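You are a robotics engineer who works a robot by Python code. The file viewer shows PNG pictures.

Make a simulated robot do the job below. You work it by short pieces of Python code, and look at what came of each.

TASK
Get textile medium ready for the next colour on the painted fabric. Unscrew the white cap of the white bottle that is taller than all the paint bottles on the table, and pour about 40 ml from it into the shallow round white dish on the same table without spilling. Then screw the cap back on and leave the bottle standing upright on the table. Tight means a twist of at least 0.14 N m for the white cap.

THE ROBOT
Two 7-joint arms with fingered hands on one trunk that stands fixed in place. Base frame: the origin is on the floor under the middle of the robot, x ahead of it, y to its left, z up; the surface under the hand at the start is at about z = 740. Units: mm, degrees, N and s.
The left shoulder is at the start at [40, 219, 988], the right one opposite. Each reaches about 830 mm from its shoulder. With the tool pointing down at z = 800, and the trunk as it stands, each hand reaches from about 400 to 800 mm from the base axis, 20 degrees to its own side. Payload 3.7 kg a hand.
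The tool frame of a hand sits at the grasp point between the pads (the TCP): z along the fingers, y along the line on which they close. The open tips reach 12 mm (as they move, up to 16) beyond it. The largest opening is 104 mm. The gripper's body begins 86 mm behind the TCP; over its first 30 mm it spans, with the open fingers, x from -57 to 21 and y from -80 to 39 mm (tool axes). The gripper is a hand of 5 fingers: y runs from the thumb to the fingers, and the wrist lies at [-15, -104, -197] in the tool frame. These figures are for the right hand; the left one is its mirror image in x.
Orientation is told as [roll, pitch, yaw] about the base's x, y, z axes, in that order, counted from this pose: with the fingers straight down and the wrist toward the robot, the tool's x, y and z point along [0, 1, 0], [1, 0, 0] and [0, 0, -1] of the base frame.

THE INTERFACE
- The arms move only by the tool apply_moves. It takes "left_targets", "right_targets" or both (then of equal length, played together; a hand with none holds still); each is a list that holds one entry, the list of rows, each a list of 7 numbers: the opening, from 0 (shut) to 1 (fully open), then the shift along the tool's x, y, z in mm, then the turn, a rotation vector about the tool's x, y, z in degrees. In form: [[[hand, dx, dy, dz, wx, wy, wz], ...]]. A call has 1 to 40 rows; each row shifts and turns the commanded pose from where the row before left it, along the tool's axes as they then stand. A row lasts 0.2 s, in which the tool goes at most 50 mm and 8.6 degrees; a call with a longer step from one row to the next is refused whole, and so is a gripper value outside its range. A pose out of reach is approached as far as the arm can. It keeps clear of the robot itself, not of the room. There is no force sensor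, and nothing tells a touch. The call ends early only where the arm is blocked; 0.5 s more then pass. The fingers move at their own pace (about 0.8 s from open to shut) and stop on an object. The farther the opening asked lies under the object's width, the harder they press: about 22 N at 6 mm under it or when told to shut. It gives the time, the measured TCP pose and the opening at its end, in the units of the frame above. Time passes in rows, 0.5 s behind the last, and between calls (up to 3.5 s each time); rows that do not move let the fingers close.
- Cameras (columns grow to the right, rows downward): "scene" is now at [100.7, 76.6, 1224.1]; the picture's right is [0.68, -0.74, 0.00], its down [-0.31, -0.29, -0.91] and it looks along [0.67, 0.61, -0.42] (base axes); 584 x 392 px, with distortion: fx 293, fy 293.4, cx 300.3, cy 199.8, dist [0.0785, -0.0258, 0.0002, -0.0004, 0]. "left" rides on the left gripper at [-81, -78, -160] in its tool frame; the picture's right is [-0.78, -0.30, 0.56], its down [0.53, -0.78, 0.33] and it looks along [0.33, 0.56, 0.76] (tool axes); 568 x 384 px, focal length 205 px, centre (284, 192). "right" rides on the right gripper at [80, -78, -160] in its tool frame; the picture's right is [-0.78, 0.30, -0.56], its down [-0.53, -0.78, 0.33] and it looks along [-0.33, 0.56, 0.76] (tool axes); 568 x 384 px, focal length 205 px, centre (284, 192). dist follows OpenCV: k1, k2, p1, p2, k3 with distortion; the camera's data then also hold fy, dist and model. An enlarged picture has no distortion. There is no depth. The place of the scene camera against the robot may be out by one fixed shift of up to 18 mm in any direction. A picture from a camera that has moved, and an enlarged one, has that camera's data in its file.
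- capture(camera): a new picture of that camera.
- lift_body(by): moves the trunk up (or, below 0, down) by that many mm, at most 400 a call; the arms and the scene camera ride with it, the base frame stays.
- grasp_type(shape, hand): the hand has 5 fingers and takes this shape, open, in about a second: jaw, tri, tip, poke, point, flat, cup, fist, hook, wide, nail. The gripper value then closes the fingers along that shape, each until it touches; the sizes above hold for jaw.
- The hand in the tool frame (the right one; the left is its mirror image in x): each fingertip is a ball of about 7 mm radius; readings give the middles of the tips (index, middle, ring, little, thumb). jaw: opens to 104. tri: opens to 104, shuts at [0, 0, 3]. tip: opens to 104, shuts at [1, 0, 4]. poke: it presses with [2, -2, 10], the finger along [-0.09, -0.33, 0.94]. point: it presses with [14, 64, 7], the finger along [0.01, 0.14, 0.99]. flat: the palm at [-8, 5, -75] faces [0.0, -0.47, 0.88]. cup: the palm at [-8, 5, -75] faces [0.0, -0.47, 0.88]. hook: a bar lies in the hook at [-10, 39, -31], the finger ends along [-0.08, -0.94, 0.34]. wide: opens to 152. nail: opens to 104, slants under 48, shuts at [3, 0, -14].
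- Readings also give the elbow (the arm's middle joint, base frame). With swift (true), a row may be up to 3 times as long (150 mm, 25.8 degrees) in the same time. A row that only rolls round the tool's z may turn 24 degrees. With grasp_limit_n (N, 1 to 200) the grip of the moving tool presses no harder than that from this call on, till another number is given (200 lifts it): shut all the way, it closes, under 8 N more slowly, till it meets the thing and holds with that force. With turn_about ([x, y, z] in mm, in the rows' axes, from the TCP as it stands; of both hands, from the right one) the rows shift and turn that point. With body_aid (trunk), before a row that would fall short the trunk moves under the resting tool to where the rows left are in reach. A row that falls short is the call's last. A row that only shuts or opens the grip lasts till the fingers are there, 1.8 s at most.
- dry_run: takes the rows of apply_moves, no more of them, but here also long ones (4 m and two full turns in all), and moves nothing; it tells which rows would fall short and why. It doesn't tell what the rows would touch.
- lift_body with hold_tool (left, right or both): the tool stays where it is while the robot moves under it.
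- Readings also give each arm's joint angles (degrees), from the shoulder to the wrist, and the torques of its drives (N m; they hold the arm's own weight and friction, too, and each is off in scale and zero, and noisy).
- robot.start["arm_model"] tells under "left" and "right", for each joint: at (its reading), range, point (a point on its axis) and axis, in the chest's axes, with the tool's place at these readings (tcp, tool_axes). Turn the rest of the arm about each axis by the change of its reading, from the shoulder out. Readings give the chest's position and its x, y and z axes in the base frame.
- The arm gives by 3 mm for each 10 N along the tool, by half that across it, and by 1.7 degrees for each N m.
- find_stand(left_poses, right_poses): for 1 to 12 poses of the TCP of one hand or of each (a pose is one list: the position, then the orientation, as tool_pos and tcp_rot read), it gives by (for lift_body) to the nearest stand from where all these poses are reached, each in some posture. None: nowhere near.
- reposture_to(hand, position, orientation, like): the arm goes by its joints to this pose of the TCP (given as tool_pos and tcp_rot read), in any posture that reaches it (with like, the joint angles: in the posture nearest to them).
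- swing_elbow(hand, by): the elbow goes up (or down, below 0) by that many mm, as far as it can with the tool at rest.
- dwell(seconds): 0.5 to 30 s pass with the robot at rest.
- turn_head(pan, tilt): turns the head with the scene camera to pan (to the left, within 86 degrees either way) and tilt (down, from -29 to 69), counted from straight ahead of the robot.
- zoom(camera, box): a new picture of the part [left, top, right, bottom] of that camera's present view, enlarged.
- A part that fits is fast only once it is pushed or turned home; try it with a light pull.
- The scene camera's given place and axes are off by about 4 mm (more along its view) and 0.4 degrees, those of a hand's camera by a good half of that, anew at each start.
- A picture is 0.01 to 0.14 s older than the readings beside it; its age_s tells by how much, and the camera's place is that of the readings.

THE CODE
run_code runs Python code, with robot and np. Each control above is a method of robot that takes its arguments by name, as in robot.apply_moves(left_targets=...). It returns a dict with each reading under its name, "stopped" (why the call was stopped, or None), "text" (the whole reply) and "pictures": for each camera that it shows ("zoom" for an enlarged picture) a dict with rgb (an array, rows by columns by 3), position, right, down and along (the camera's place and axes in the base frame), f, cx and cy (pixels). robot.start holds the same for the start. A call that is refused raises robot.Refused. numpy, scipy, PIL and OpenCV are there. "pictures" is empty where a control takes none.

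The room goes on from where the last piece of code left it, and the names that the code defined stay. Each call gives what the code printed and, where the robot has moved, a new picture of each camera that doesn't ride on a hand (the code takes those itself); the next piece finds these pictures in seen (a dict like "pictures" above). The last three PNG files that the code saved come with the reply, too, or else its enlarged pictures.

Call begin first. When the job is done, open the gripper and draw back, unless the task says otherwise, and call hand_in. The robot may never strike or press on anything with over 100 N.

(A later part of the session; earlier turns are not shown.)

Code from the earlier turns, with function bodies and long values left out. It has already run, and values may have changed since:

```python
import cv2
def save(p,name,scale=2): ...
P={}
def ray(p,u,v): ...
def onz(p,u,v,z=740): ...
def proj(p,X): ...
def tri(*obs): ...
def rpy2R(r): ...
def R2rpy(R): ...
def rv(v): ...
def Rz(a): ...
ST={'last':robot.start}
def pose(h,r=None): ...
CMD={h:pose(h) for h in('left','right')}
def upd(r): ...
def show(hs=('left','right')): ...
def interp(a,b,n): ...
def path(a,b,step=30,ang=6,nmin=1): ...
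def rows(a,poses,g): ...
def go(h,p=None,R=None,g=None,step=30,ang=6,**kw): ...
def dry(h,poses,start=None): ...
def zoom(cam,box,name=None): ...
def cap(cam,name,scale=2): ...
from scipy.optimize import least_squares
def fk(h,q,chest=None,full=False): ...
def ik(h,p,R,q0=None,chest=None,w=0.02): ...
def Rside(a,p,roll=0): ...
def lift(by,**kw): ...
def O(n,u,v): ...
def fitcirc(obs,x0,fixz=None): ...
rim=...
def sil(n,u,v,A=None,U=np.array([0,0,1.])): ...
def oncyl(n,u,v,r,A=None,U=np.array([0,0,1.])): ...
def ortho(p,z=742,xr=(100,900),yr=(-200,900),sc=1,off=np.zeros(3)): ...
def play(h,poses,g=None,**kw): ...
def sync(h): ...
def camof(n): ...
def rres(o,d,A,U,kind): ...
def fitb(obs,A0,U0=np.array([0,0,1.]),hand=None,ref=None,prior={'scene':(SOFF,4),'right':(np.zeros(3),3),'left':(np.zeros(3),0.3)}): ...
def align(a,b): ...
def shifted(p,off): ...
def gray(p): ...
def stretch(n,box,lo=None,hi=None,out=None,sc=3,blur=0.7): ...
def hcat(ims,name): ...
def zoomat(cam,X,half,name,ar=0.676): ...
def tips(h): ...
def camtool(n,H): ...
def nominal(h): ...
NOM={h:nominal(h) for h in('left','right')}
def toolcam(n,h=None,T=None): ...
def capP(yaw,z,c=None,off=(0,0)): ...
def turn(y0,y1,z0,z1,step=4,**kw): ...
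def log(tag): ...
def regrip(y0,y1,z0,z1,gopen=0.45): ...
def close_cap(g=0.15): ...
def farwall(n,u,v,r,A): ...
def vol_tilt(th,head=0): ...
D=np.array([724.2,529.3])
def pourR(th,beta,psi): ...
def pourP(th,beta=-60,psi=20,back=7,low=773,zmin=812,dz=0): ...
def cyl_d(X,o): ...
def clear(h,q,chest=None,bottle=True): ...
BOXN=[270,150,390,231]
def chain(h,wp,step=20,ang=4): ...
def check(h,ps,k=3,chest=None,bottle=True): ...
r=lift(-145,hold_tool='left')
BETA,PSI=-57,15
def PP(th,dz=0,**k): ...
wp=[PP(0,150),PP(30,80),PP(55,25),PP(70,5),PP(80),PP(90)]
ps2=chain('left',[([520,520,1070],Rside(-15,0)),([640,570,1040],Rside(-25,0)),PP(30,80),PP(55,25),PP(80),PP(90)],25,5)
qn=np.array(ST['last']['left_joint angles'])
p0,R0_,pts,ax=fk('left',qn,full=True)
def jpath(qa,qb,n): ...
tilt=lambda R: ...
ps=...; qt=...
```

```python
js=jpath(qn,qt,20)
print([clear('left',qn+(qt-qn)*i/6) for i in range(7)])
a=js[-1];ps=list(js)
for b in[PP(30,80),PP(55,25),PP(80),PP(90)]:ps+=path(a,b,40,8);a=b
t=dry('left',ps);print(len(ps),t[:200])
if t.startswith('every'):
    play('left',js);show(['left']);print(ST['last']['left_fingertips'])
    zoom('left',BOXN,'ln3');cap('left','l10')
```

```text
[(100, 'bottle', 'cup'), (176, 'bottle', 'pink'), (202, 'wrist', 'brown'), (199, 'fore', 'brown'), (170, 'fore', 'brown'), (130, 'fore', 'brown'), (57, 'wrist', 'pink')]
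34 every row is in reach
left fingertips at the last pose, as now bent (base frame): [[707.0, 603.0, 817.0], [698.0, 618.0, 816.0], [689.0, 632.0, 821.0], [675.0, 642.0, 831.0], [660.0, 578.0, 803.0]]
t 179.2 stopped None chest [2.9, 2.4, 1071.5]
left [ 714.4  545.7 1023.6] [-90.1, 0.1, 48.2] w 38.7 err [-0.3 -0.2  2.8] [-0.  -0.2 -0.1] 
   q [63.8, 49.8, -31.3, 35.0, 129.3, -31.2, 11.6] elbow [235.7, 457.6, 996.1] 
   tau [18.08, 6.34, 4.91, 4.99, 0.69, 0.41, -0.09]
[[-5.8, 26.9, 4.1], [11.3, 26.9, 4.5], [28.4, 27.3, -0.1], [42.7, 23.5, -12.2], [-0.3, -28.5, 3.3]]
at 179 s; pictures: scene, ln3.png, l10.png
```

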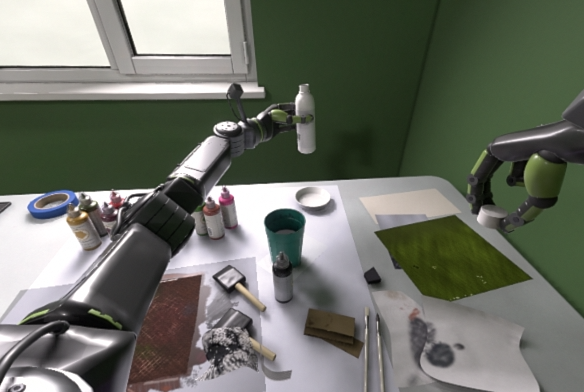

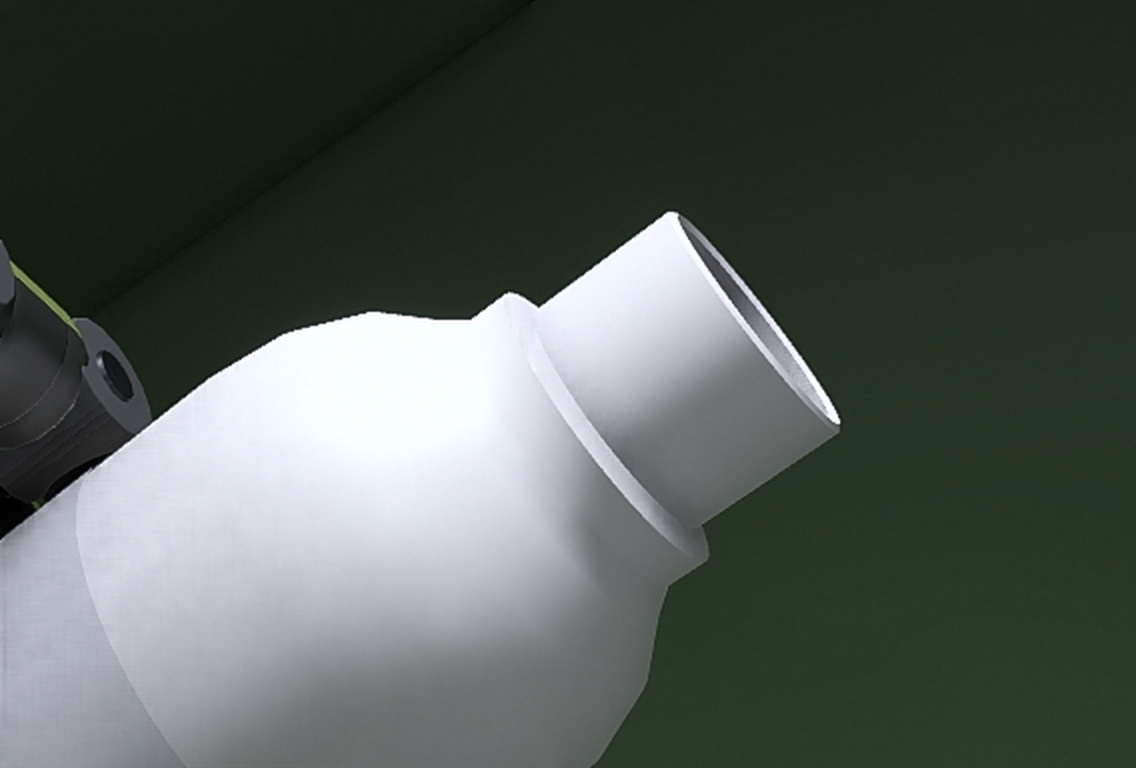

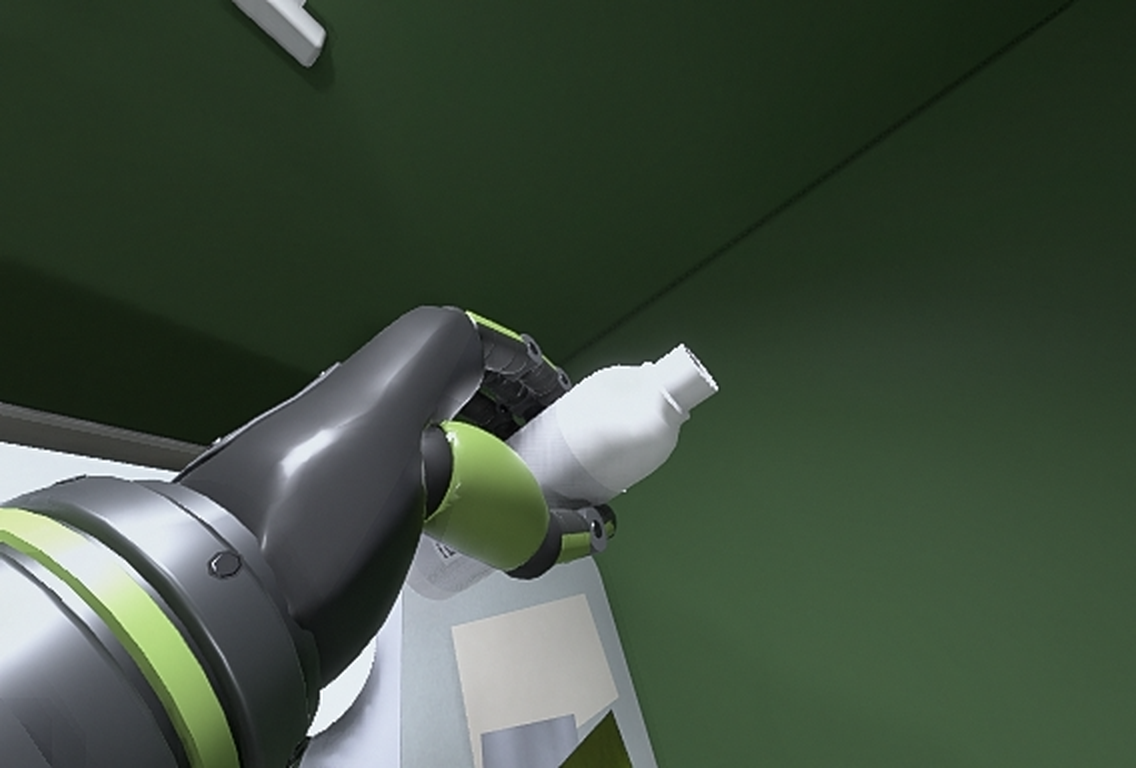

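```python
PH=np.array([0,1,2.5,5,60,130,135.5,139,144.5,148,151.3,156.3,156.5,171.3]);PR=np.array([22,23.4,24.2,24.6,24.6,24.6,24.0,23.0,20.5,17.5,14.4,14.2,11.5,11.5])
HS=np.unique(np.r_[PH,np.arange(0,171,1.)]);RS=np.interp(HS,PH,PR)
MOUTH=('c',171.3,11.5);COLL=('c',156.4,14.2);LAB=('c',114.4,24.6);NECK=('sil',158,171.3);SH=('sil',125,152);BASE=('sil',0,6);CYL=('sil',5,130)
def fit_tool(obs,A0=np.array([99.5,0,0.]),U0=np.array([-1.,0,0]),quiet=False):
    L=[(k,)+ray(toolcam(n),u/2,v/2) for n,k,pts in obs for u,v in pts]
    def un(x):
        U=U0+np.array([0,x[3],x[4]])/100;return x[:3],U/np.linalg.norm(U)
    def f(x):
        A,U=un(x);G=A+99.5*U
        return np.r_[[rres(o,d,A,U,k)/0.15 for k,o,d in L],(G[2]+1.5)/3]
    s=least_squares(f,np.r_[A0,0,0],loss='soft_l1');A,U=un(s.x)
    if not quiet: print('res',(s.fun[:-1]*0.15).round(1))
    print('base',A,'grip',A+99.5*U,'mouth',A+171.3*U,'ang y,z',np.degrees(np.arcsin(U[1:])))
    return A,U
zoom('left',[195,215,320,300],'lw3')
fit_tool([('ln0',MOUTH,[(711,224),(869,443),(776,336),(800,325)]),('ln0',NECK,[(580,313),(640,272),(735,530),(800,488)]),('ln0',COLL,[(545,299),(733,567),(612,446)]),('ln0',LAB,[(108,510),(135,620),(200,735)]),('ln0',CYL,[(10,537),(150,437)]),('ln0',SH,[(320,332),(408,313),(665,692)]),('lw1',BASE,[(115,755),(30,727),(190,733)]),('lw1',CYL,[(300,667),(800,372)])]);
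```

```text
res [ 0.1  0.1  0.7  0.6  0.2 -0.   0.2  0.4  0.3  0.3  1.3 -0.5 -0.4 -0.5  0.3  0.2  0.1  0.1  0.1  0.  -0.1  0.2  0.1  0. ]
base [99.4 -3.  -3.5] grip [-0.   0.2 -3.3] mouth [-71.8   2.6  -3.3] ang y,z [1.9 0.1]
at 179 s; pictures: lw3.png
```

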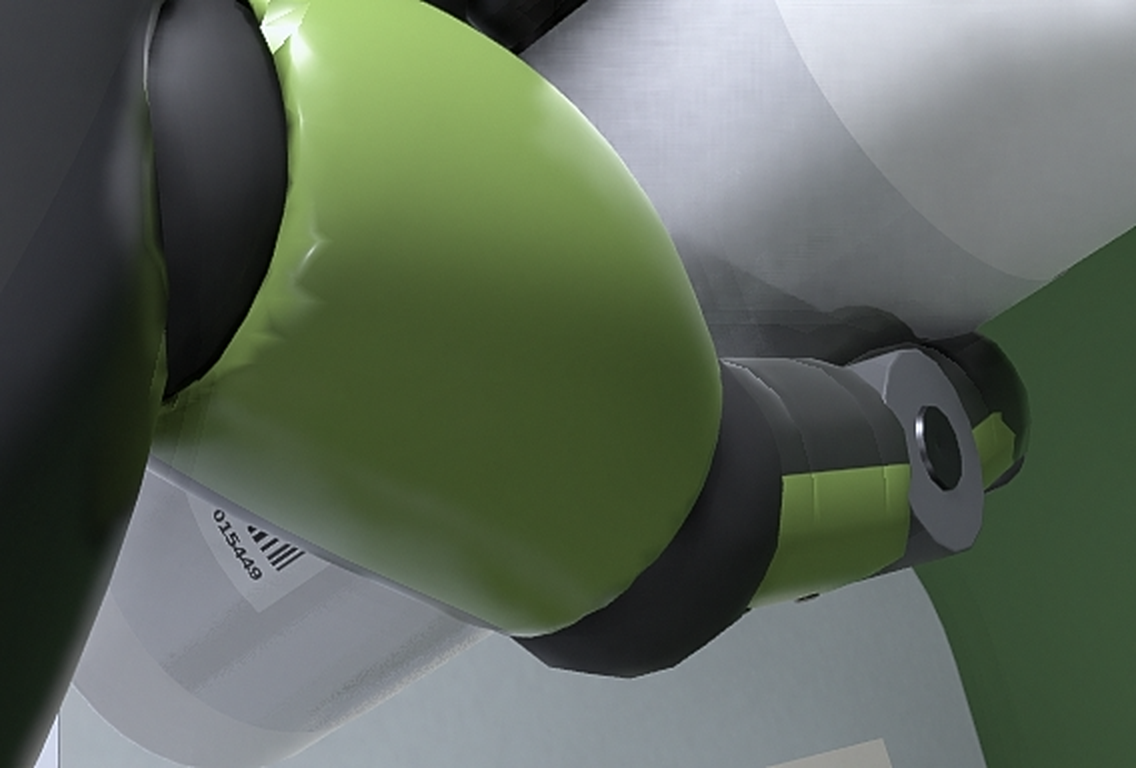

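```python
At,Ut=fit_tool([('ln3',MOUTH,[(672,211),(840,430),(790,305)]),('ln3',NECK,[(545,302),(605,259),(710,520),(775,476)]),('ln3',COLL,[(511,292),(708,558)]),('ln3',('c',114.9,24.6),[(77,515),(105,620),(165,735)]),('ln3',CYL,[(10,531),(140,428)]),('ln3',SH,[(283,333),(373,311),(646,682)]),('lw3',BASE,[(100,712),(150,752)]),('lw3',CYL,[(330,736),(470,643),(1000,316),(1120,237)])])
# right camera viewpoint candidates
def campose(h,p,R):
    pos,al,rt,dn=NOM[h];return dict(position=p+R@pos,along=R@al,right=R@rt,down=R@dn,f=204.8,cx=284.,cy=192.)
for p,rpy in[([600,230,960],[0,0,70]),([620,250,950],[0,0,85]),([640,230,930],[0,0,95])]:
    p=np.array(p,float);R=rpy2R(rpy);c=campose('right',p,R)
    q,e1,e2=ik('right',p,R);print(c['position'],proj(c,np.r_[D,750]),np.linalg.norm(c['position']-np.r_[D,750]).round(),q,round(e1,1))
```

```text
res [ 0.3  0.4  1.7  0.3  0.1  0.3  0.3  0.2  0.4 -0.2 -0.5 -0.2  0.1  0.2  0.1 -0.  -0.1 -0.2  0.2  0.2 -0.2  0.3  0.1]
base [100.3  -4.7  -0.6] grip [ 1.  -0.4 -5. ] mouth [-70.7   2.8  -8.1] ang y,z [ 2.5 -2.5]
[ 497.7  184.2 1120. ] [278.8 139.3] 554.0 [ 98.4 -21.  -89.8  23.5 111.9 -56.7 -28.4] 15.1
[ 533.   179.3 1110. ] [296.3 161.7] 537.0 [ 96.  -21.  -89.8  21.7 119.3 -54.  -47.2] 34.3
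[ 566.6  145.3 1090. ] [310.3 164.3] 537.0 [ 93.9 -21.  -89.7  16.6 123.6 -57.2 -62.9] 41.4
at 179 s; pictures: none, as the robot has not moved
```

```python
IN={'A':At,'U':Ut}
def PP(th,dz=0,back=7,low=775,zmin=812):
    Q=align(IN['U'],np.array([-1.,0,0]));R=pourR(th,BETA,PSI)@Q
    b=np.radians(BETA);bh=np.array([np.cos(b),np.sin(b)]);t=np.radians(th)
    zm=max(zmin,low+171*np.cos(t)+24.6*np.sin(t))+dz
    m=np.r_[D-bh*(back+11.5*np.cos(t)),zm]
    return m-R@(IN['A']+171.3*IN['U']),R
ps=chain('left',[PP(30,80),PP(50,30),PP(62,10)],20,4)
a=ps[-1];ps2=list(ps)
for b in[PP(75),PP(85),PP(95)]:ps2+=path(a,b,40,8);a=b
t=dry('left',ps2);print(len(ps2),t[:200])
if t.startswith('every'):
    play('left',ps);show(['left']);print(ST['last']['left_fingertips'],clear('left',ST['last']['left_joint angles']))
    cap('left','l11');zoom('scene',[235,130,385,231],'zs17');cap('right','r2')
```

```text
24 every row is in reach
left fingertips at the last pose, as now bent (base frame): [[711.0, 602.0, 819.0], [702.0, 617.0, 821.0], [693.0, 630.0, 827.0], [681.0, 639.0, 840.0], [661.0, 581.0, 806.0]]
t 183.3 stopped None chest [3.0, 2.4, 1071.1]
left [686.9 592.3 852.2] [-25.8, -14.7, 37.8] w 38.7 err [1.  1.  2.7] [ 0.2 -0.3 -0.1] 
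   q [72.4, 52.0, -65.6, 33.4, 87.4, -30.2, 15.9] elbow [241.0, 457.4, 1014.8] 
   tau [17.23, 4.44, 5.16, 1.74, -0.06, 1.44, -0.06]
[[-5.8, 26.9, 4.1], [11.3, 26.9, 4.5], [28.4, 27.3, -0.1], [43.0, 22.8, -11.2], [-0.3, -28.5, 3.3]] (57, 'flange', 'pink')
at 183 s; pictures: scene, l11.png, zs17.png, r2.png
```

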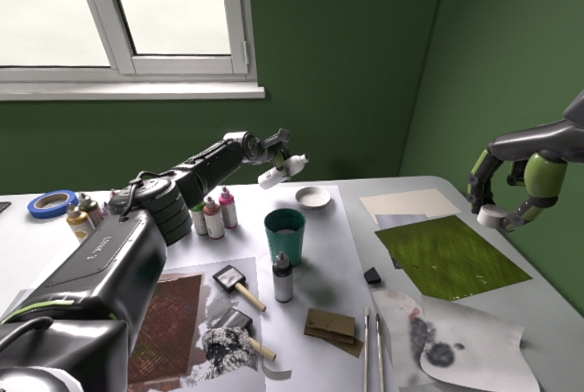

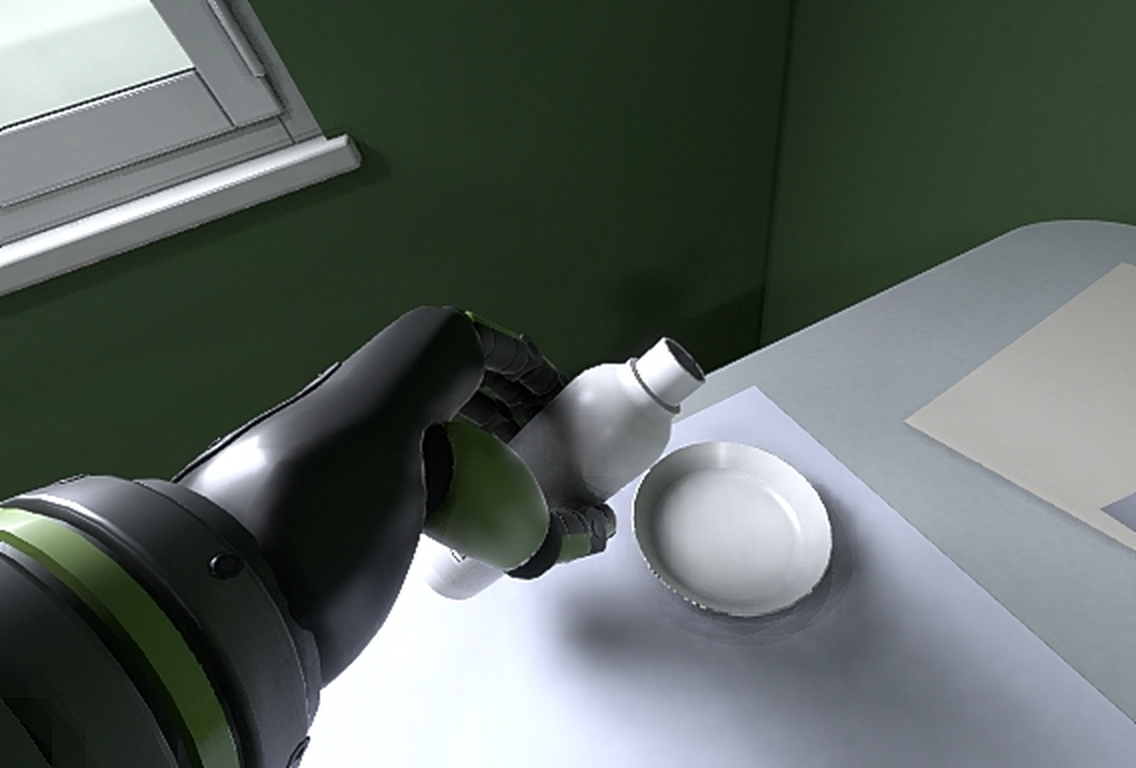

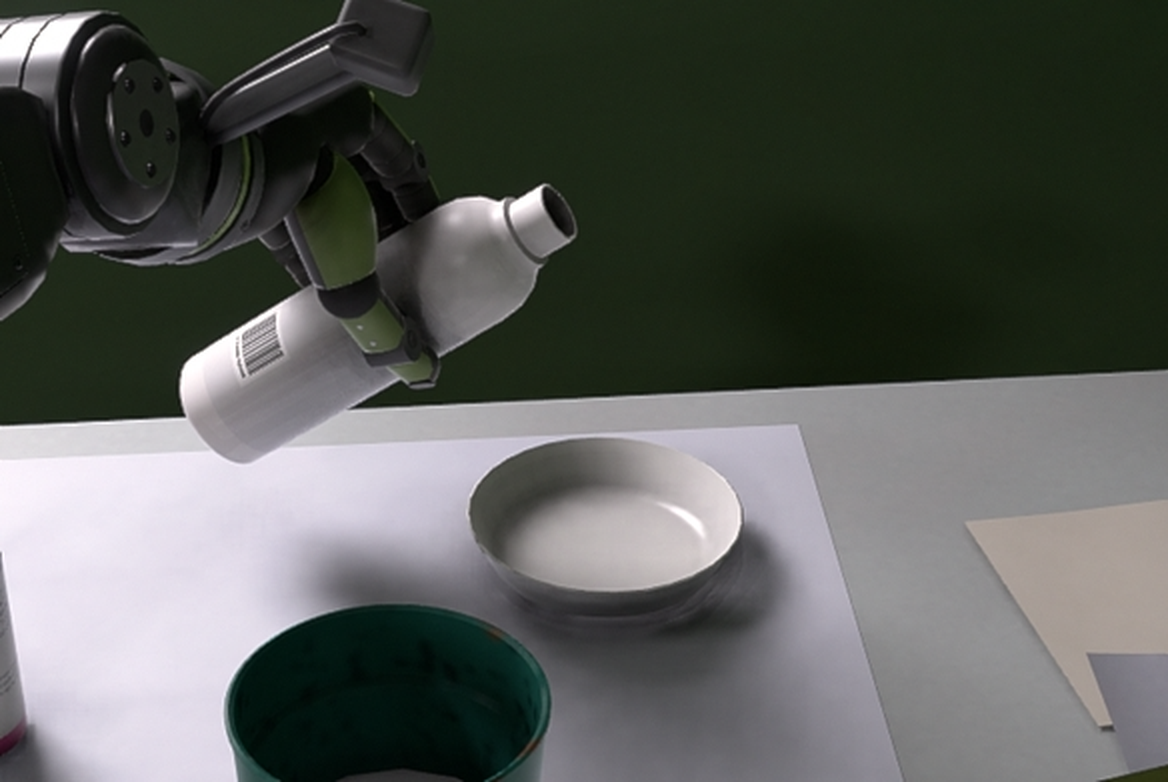

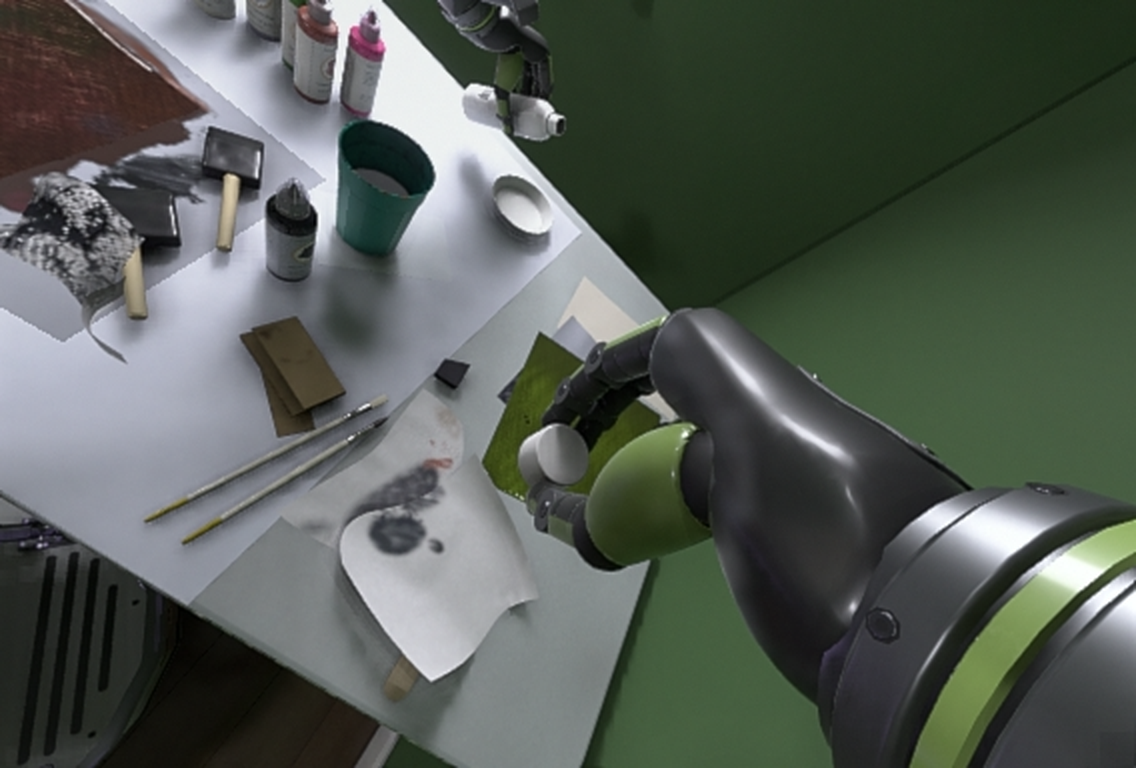

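```python
zoom('left',BOXN,'ln4');zoom('left',[195,222,320,307],'lw4');zoomat('left',np.r_[D,753],72,'ld4')
```

```text
at 183 s; pictures: ln4.png, lw4.png, ld4.png
```

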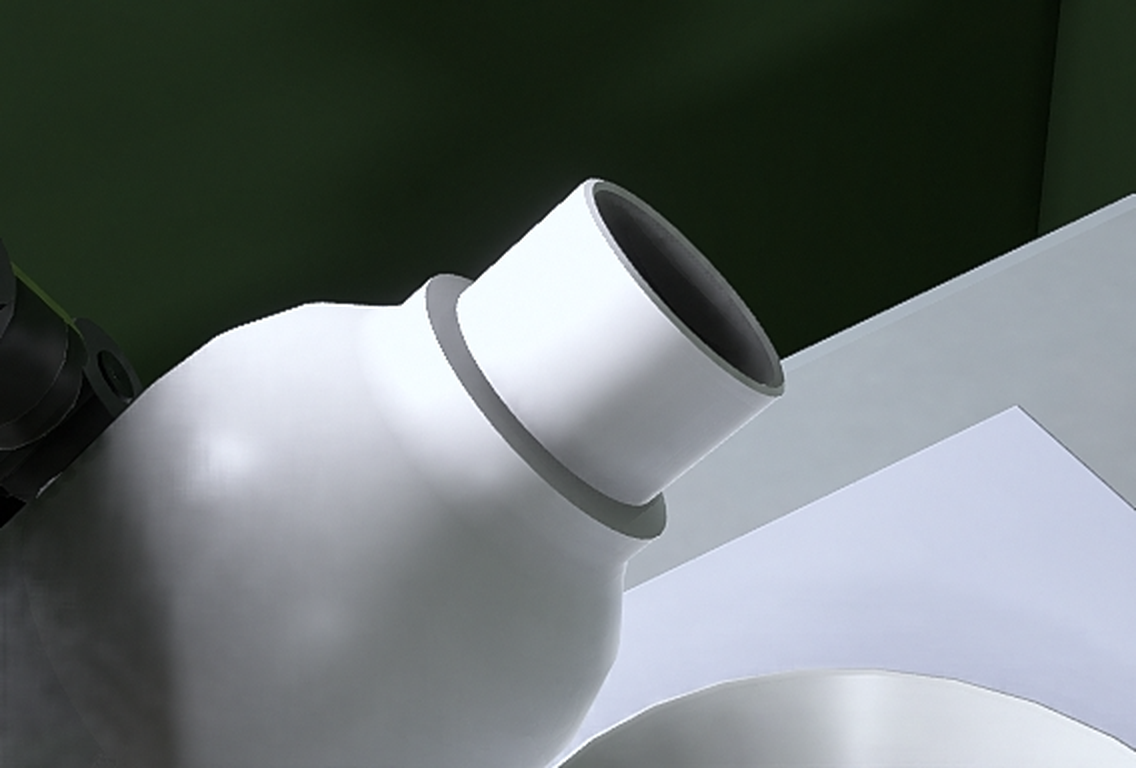

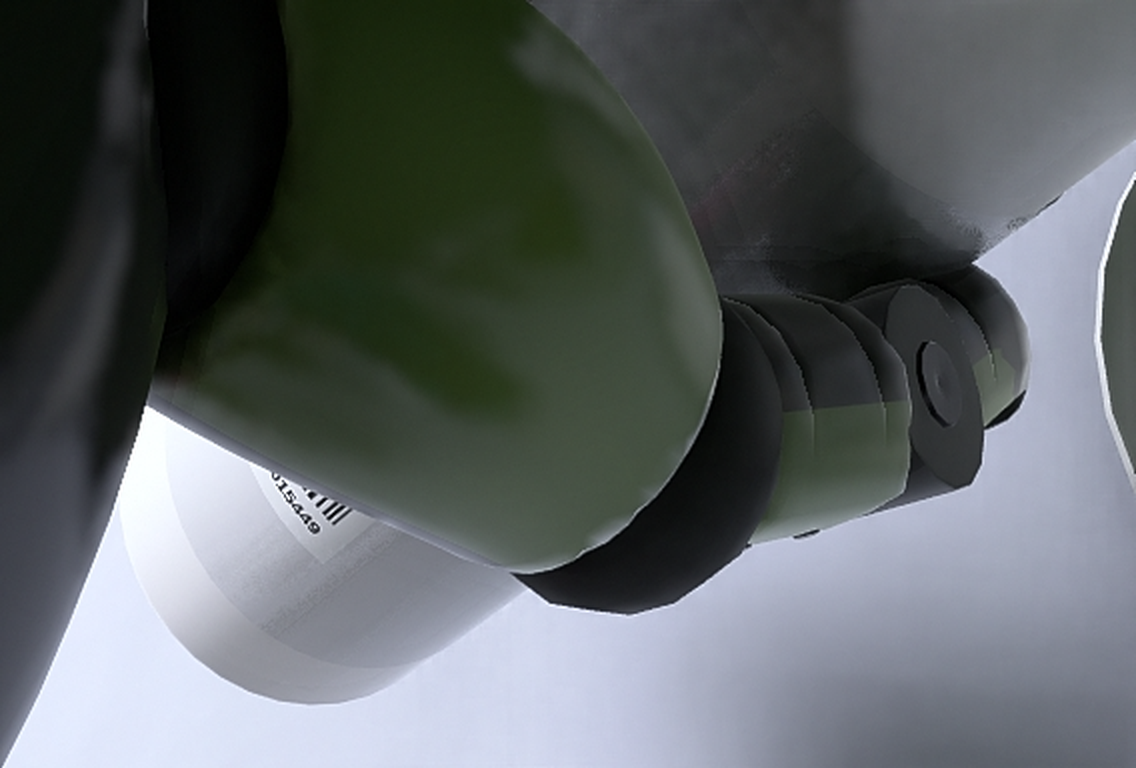

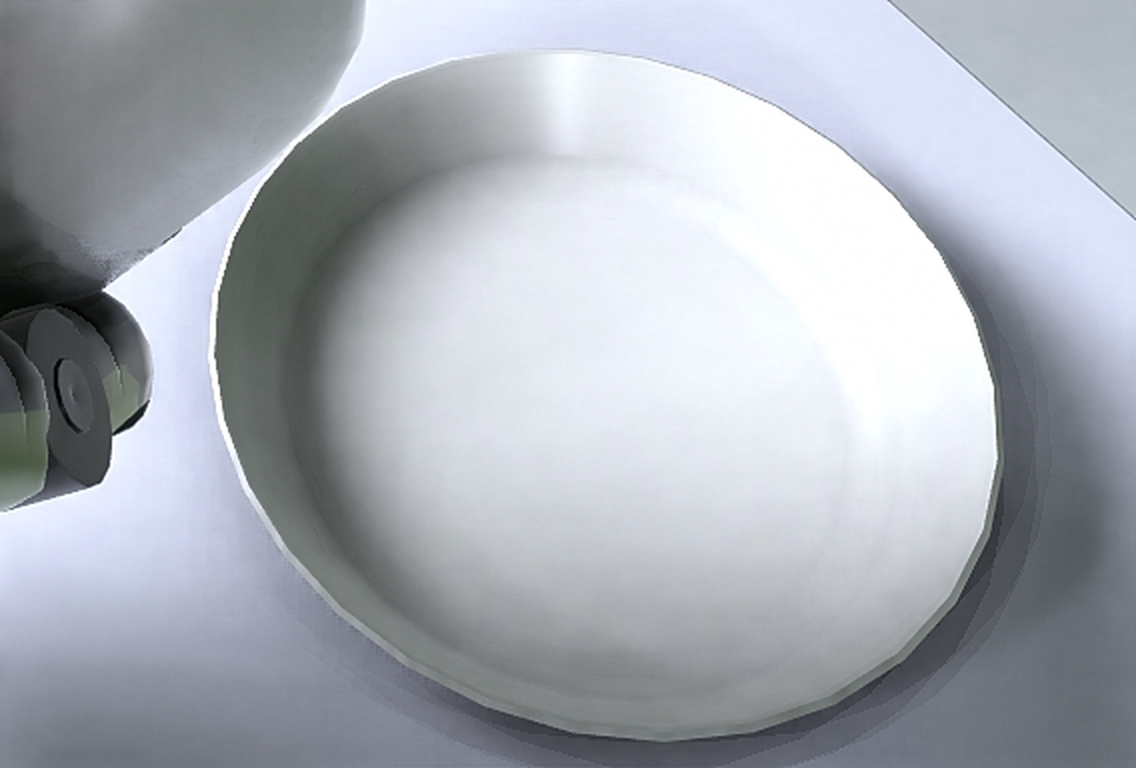

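```python
At,Ut=fit_tool([('ln4',MOUTH,[(594,178),(785,385),(700,256),(640,288),(720,367)]),('ln4',NECK,[(480,274),(540,220),(670,484),(730,437)]),('ln4',COLL,[(440,274),(655,538),(495,430)]),('ln4',CYL,[(10,517),(130,400)]),('ln4',SH,[(220,334),(310,303),(616,658)]),('lw4',BASE,[(122,530),(200,660),(320,704)]),('lw4',CYL,[(440,648),(520,594),(1000,243),(1120,152)])])
p,R=pose('left');print('true tilt',np.degrees(np.arccos((R@Ut)[2])),'base',p+R@At,'mouth',p+R@(At+171.3*Ut))
def mouthc(n):
    g=gray(P[n]);g=cv2.GaussianBlur(g,(0,0),0.8)
    return g
def track(n0,n1,box):
    a=gray(P[n0])[box[1]//2:box[3]//2,box[0]//2:box[2]//2];b=gray(P[n1])
    r=cv2.matchTemplate(b,a,cv2.TM_CCOEFF_NORMED);_,mv,_,(x,y)=cv2.minMaxLoc(r)
    sub=lambda m,c,p:0.5*(m-p)/(m-2*c+p)
    dx=sub(*r[y,x-1:x+2]) if 0<x<r.shape[1]-1 else 0;dy=sub(*r[y-1:y+2,x]) if 0<y<r.shape[0]-1 else 0
    return np.array([2*(x+dx)-box[0]//2*2,2*(y+dy)-box[1]//2*2]),round(mv,2)
upd(robot.dwell(seconds=1.0));zoom('left',BOXN,'ln5');zoom('left',[195,222,320,307],'lw5');print(ST['last']['time'],ST['last']['left_fingertips'])
print(track('ln4','ln5',[560,170,760,400]),track('lw4','lw5',[285,500,360,570]))
```

```text
res [-0.  -0.  -0.1 -0.1 -0.1  0.2  0.2  0.   0.  -0.1  0.   0.1 -0.  -0.1  0.   0.2  0.2  0.  -0.1  0.2 -0.2  0.2  0.  -0.2]
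base [99.9 -5.3 13.8] grip [ 2.5 -0.9 -6. ] mouth [-67.8   2.2 -20.3] ang y,z [  2.5 -11.5]
true tilt 53.358706452226215 base [642.6 664.2 796.8] mouth [711.  544.9 899. ]
184.3 [[-5.8, 26.9, 4.1], [11.3, 26.9, 4.5], [28.4, 27.3, -0.1], [43.0, 22.8, -11.2], [-0.3, -28.5, 3.3]]
(array([-0.1,  0.1], dtype=float32), 1.0) (array([-0., -0.], dtype=float32), 1.0)
at 184 s; pictures: scene, ln5.png, lw5.png
```

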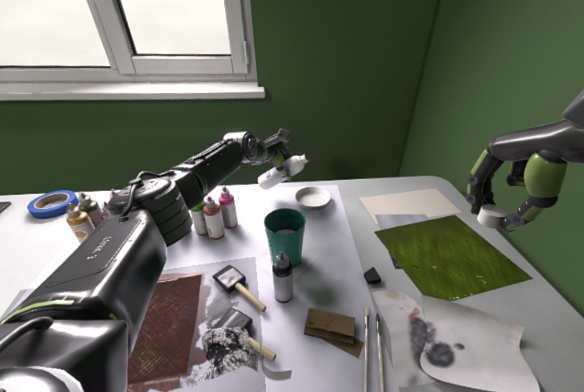

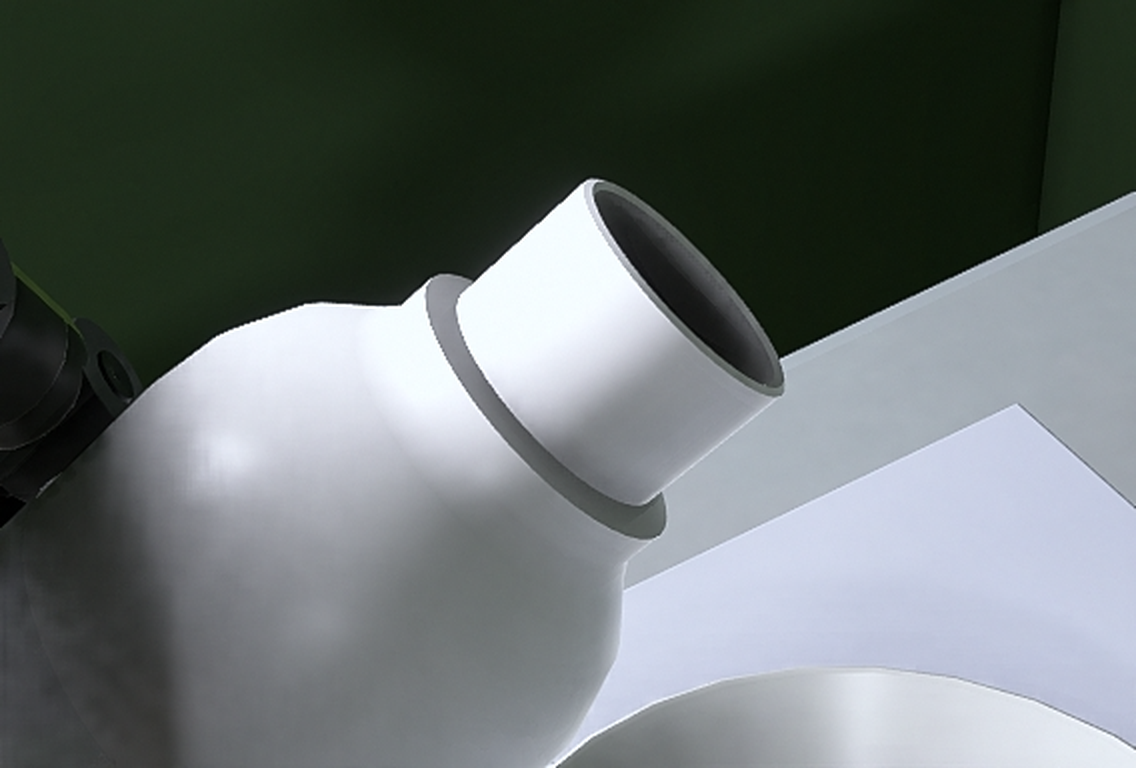

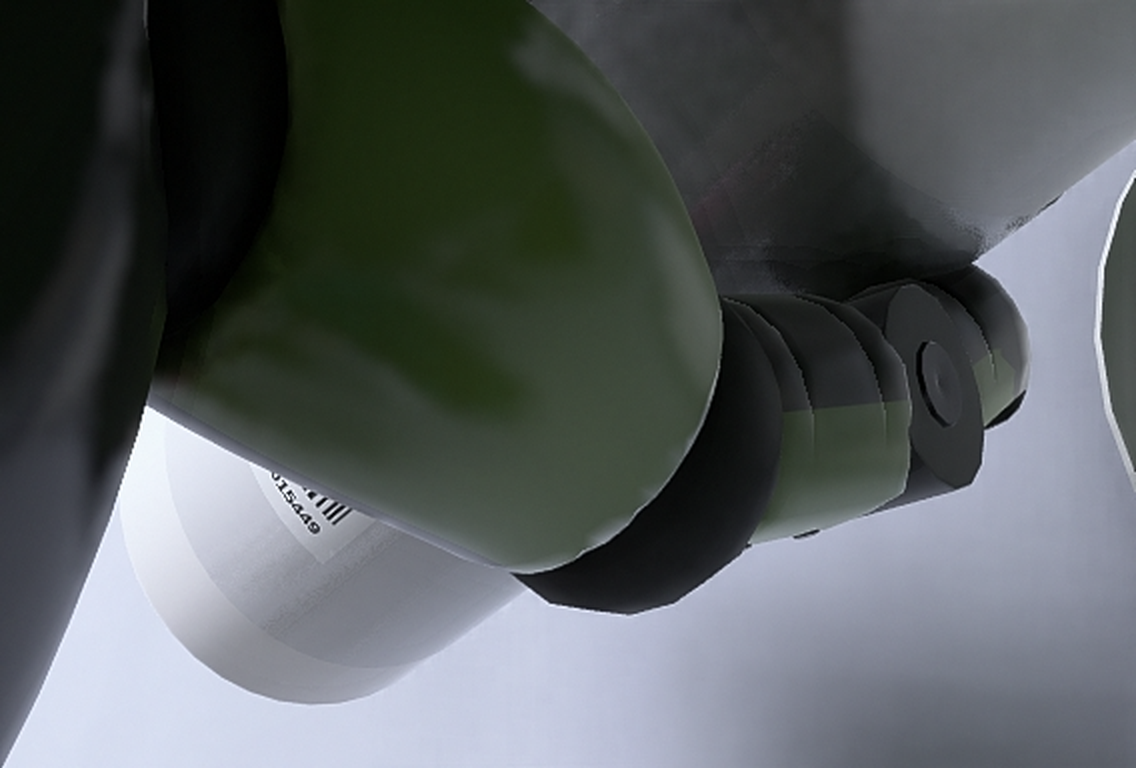

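```python
IN.update(A=At,U=Ut)
REF={'A':At.copy(),'U':Ut.copy(),'n':'ln5','w':'lw5'}
BM=[570,170,790,400];BB=[285,500,360,570];BOXW=[195,222,320,307]
def oncylpt(c,u,v,r,A,U):
    o,d=ray(c,u/2,v/2);M=np.eye(3)-np.outer(U,U);a=M@d;b=M@(o-A)
    t=(-a@b-np.sqrt((a@b)**2-(a@a)*(b@b-r*r)))/(a@a);return o+t*d
XM=At+171.3*Ut;XB=oncylpt(toolcam('lw5'),322,535,24.6,At,Ut);G0=At+99.5*Ut
def inhand(tag,quiet=False):
    a=robot.zoom(camera='left',box=BOXN)['pictures']['zoom'];b=robot.zoom(camera='left',box=BOXW)['pictures']['zoom'];P['ln'+tag]=a;P['lw'+tag]=b
    dm,s1=track(REF['n'],'ln'+tag,[580,175,740,330]);db,s2=track(REF['w'],'lw'+tag,BB)
    cn,cw=toolcam(REF['n']),toolcam(REF['w'])
    XMt=XM+np.array([0,4,0])
    tm=proj(cn,XMt)+dm/2;tb=proj(cw,XB)+db/2
    def f(x):
        Q=rv([x[5],x[0],x[1]]);T=lambda X:Q@(X-G0)+G0+x[2:5]
        return np.r_[proj(cn,T(XMt))-tm,proj(cw,T(XB))-tb,x[2]*1.0,x[3]*2,x[4]*2,x[5]*0.7,x[1]*1.0]
    x=least_squares(f,np.zeros(6)).x;Q=rv([x[5],x[0],x[1]])
    A=Q@(REF['A']-G0)+G0+x[2:5];U=Q@REF['U'];p,R=pose('left')
    th=np.degrees(np.arccos((CMD['left'][1]@U)[2]));m=p+R@(A+171.3*U)
    if not quiet:print('t',ST['last']['time'],'track',dm,s1,db,s2,'ang',np.degrees(np.arcsin(U[1:])),'TILT %.1f'%th,'mouth-D',m[:2]-D,round(m[2],1),'base z',round((p+R@A)[2]-24.6,1))
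    return A,U,th
inhand('x');
for BETA,PSI in[(-57,15),(-63,15),(-67,15),(-63,20)]:
    q=None;out=[]
    for th in(66,76,84,92):
        p,R=PP(th);q,e1,e2=ik('left',p,R,q);out.append((round(q[3]),round(e1),clear('left',q)))
    print(BETA,PSI,out)
```

```text
t 184.3 track [-0. -0.] 1.0 [-0.  0.] 1.0 ang [  2.5 -11.5] TILT 53.4 mouth-D [-13.2  15.9] 898.8 base z 771.7
-57 15 [(33, 0, (70, 'flange', 'pink')), (32, 0, (59, 'wrist', 'cup')), (29, 0, (43, 'wrist', 'cup')), (27, 0, (42, 'wrist', 'cup'))]
-63 15 [(15, 0, (63, 'wrist', 'pink')), (19, 0, (71, 'wrist', 'pink')), (19, 0, (55, 'wrist', 'cup')), (21, 0, (49, 'wrist', 'cup'))]
-67 15 [(8, 5, (55, 'wrist', 'pink')), (8, 3, (60, 'wrist', 'pink')), (7, 2, (57, 'fore', 'cup')), (5, 0, (58, 'fore', 'cup'))]
-63 20 [(31, 0, (59, 'flange', 'pink')), (32, 0, (50, 'wrist', 'cup')), (32, 0, (31, 'wrist', 'cup')), (33, 0, (26, 'wrist', 'cup'))]
at 184 s; pictures: 254_zoom.png, 255_zoom.png
```

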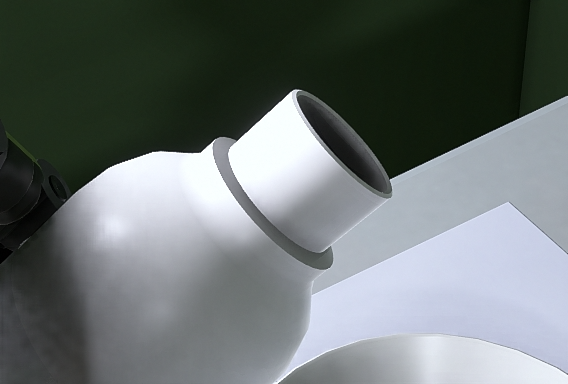

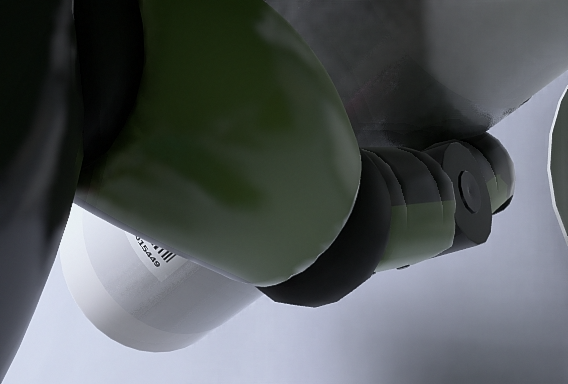

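```python
BETA,PSI=-58,15
RIM4=[(575,47),(720,76),(840,143),(940,250),(1002,445),(957,600),(830,703),(665,742),(500,715),(332,612),(245,492),(209,355),(232,232),(335,112),(450,62)]
print(fitcirc([('ld4',RIM4)],[724,529,0,56],fixz=764),fitcirc(rim+[('ld4',RIM4)],[724,529,764,56]))
def tiltto(th,ang=2,**k):
    play('left',path(CMD['left'],PP(th,**k),8,ang))
for th in(60,68):
    tiltto(th);A,U,tt=inhand('a%d'%th);IN.update(A=A,U=U)
show(['left']);print(ST['last']['left_fingertips'],clear('left',ST['last']['left_joint angles']))
save(P['lna68'],'a.png');zoom('scene',[250,140,370,221],'zs18');zoomat('left',np.r_[D,770],90,'ld5')
```

```text
(array([726.2, 528.7,   0. ,  56.3]), np.float64(0.3589496878815713)) (array([726.2, 529.1, 762. ,  56.4]), np.float64(0.813798657774781))
t 185.6 track [-520.6  224.6] 0.74 [ -5.4 144.9] 0.43 ang [  1.9 -31.8] TILT 40.7 mouth-D [-40.8  39.6] 895.5 base z 740.6
t 190.4 track [-479.4  309.5] 0.74 [324.6 112.1] 0.42 ang [ -2.6 -47.2] TILT 54.5 mouth-D [-16.1  -7.7] 879.0 base z 751.0
t 190.4 stopped None chest [1.3, -0.1, 1073.1]
left [708.6 572.8 835.9] [7.7, -14.8, 35.5] w 37.5 err [ 0.2 -4.2 11.9] [-1.1 -1.6 -0.7] 
   q [77.5, 28.5, -38.8, 12.5, 15.9, -41.4, 26.9] elbow [320.5, 360.8, 1026.7] 
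   tau [13.02, 3.54, 0.9, 1.28, -0.65, -0.36, -0.26]
[[-5.7, 23.9, 3.1], [10.3, 28.5, 4.5], [26.6, 25.1, 0.7], [41.9, 22.2, -12.0], [-1.2, -26.2, 2.5]] (82, 'wrist', 'cup')
at 190 s; pictures: scene, a.png, zs18.png, ld5.png
```

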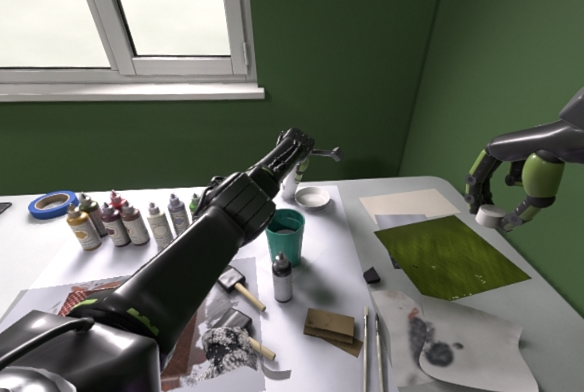

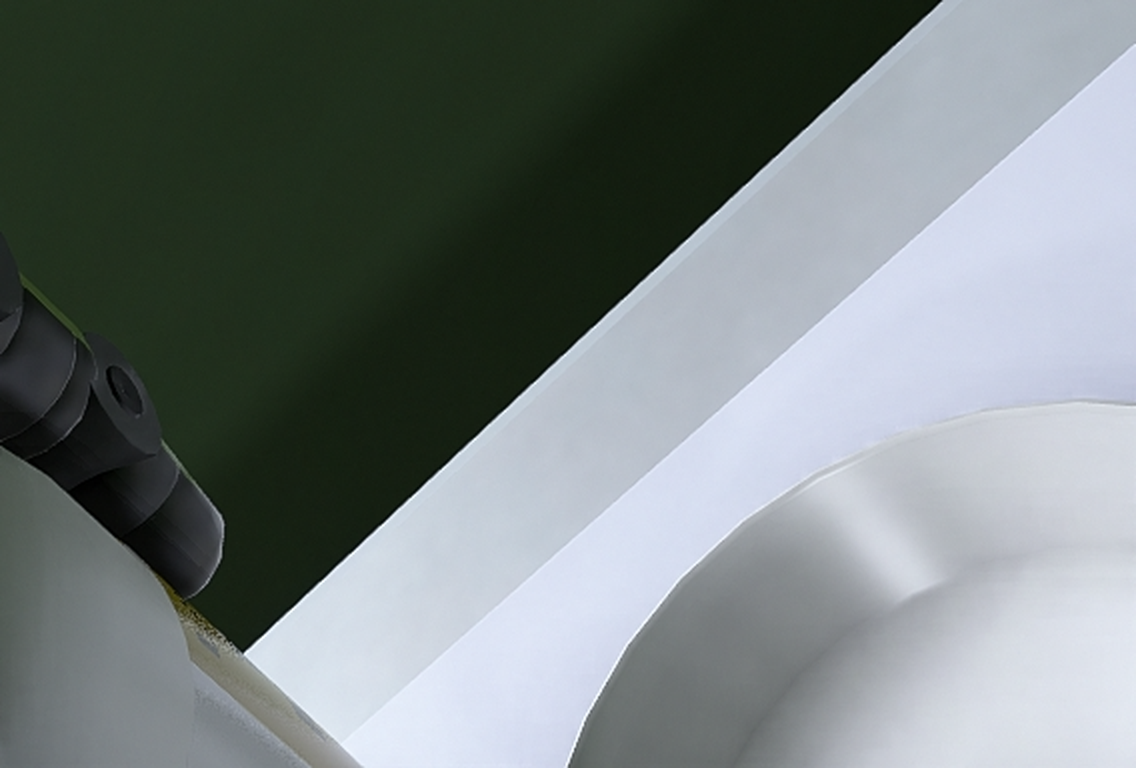

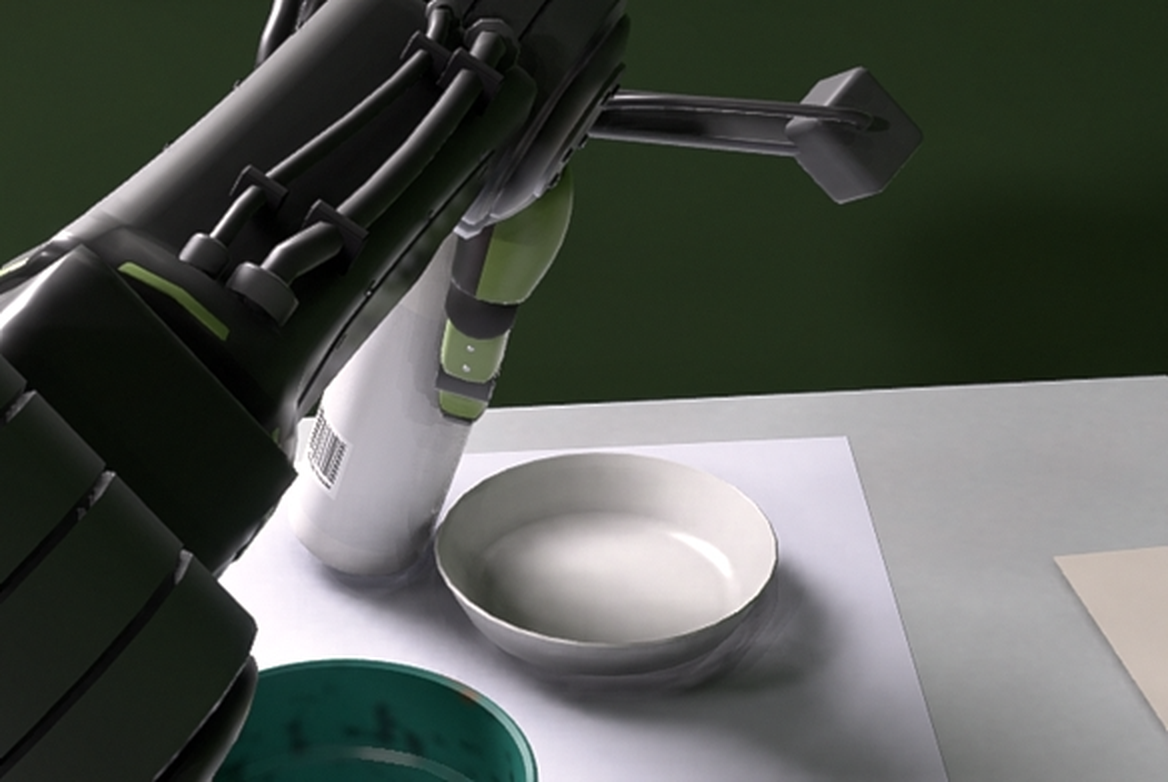

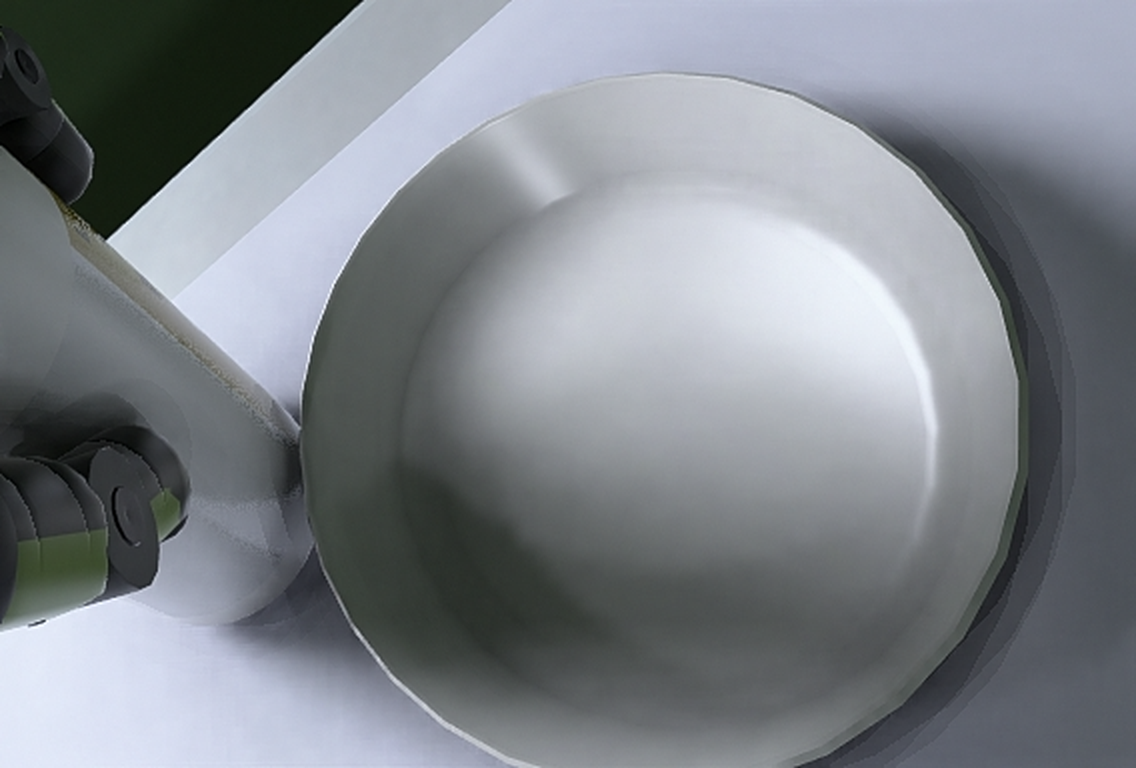

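```python
cap('left','l12');zoomat('right',np.array([700,580,810]),60,'rz5')
hcat([cv2.resize(P['lna60']['rgb'].astype(np.uint8),None,fx=1,fy=1),P['lwa60']['rgb'].astype(np.uint8)],'a.png')
p,R=pose('left');print(R*100,CMD['left'][0])
```

```text
[[-60.3  78.7  12.8]
 [ 78.7  56.1  25.6]
 [ 13.   25.5 -95.8]] [708.4 577.  824. ]
at 190 s; pictures: l12.png, rz5.png, a.png
```

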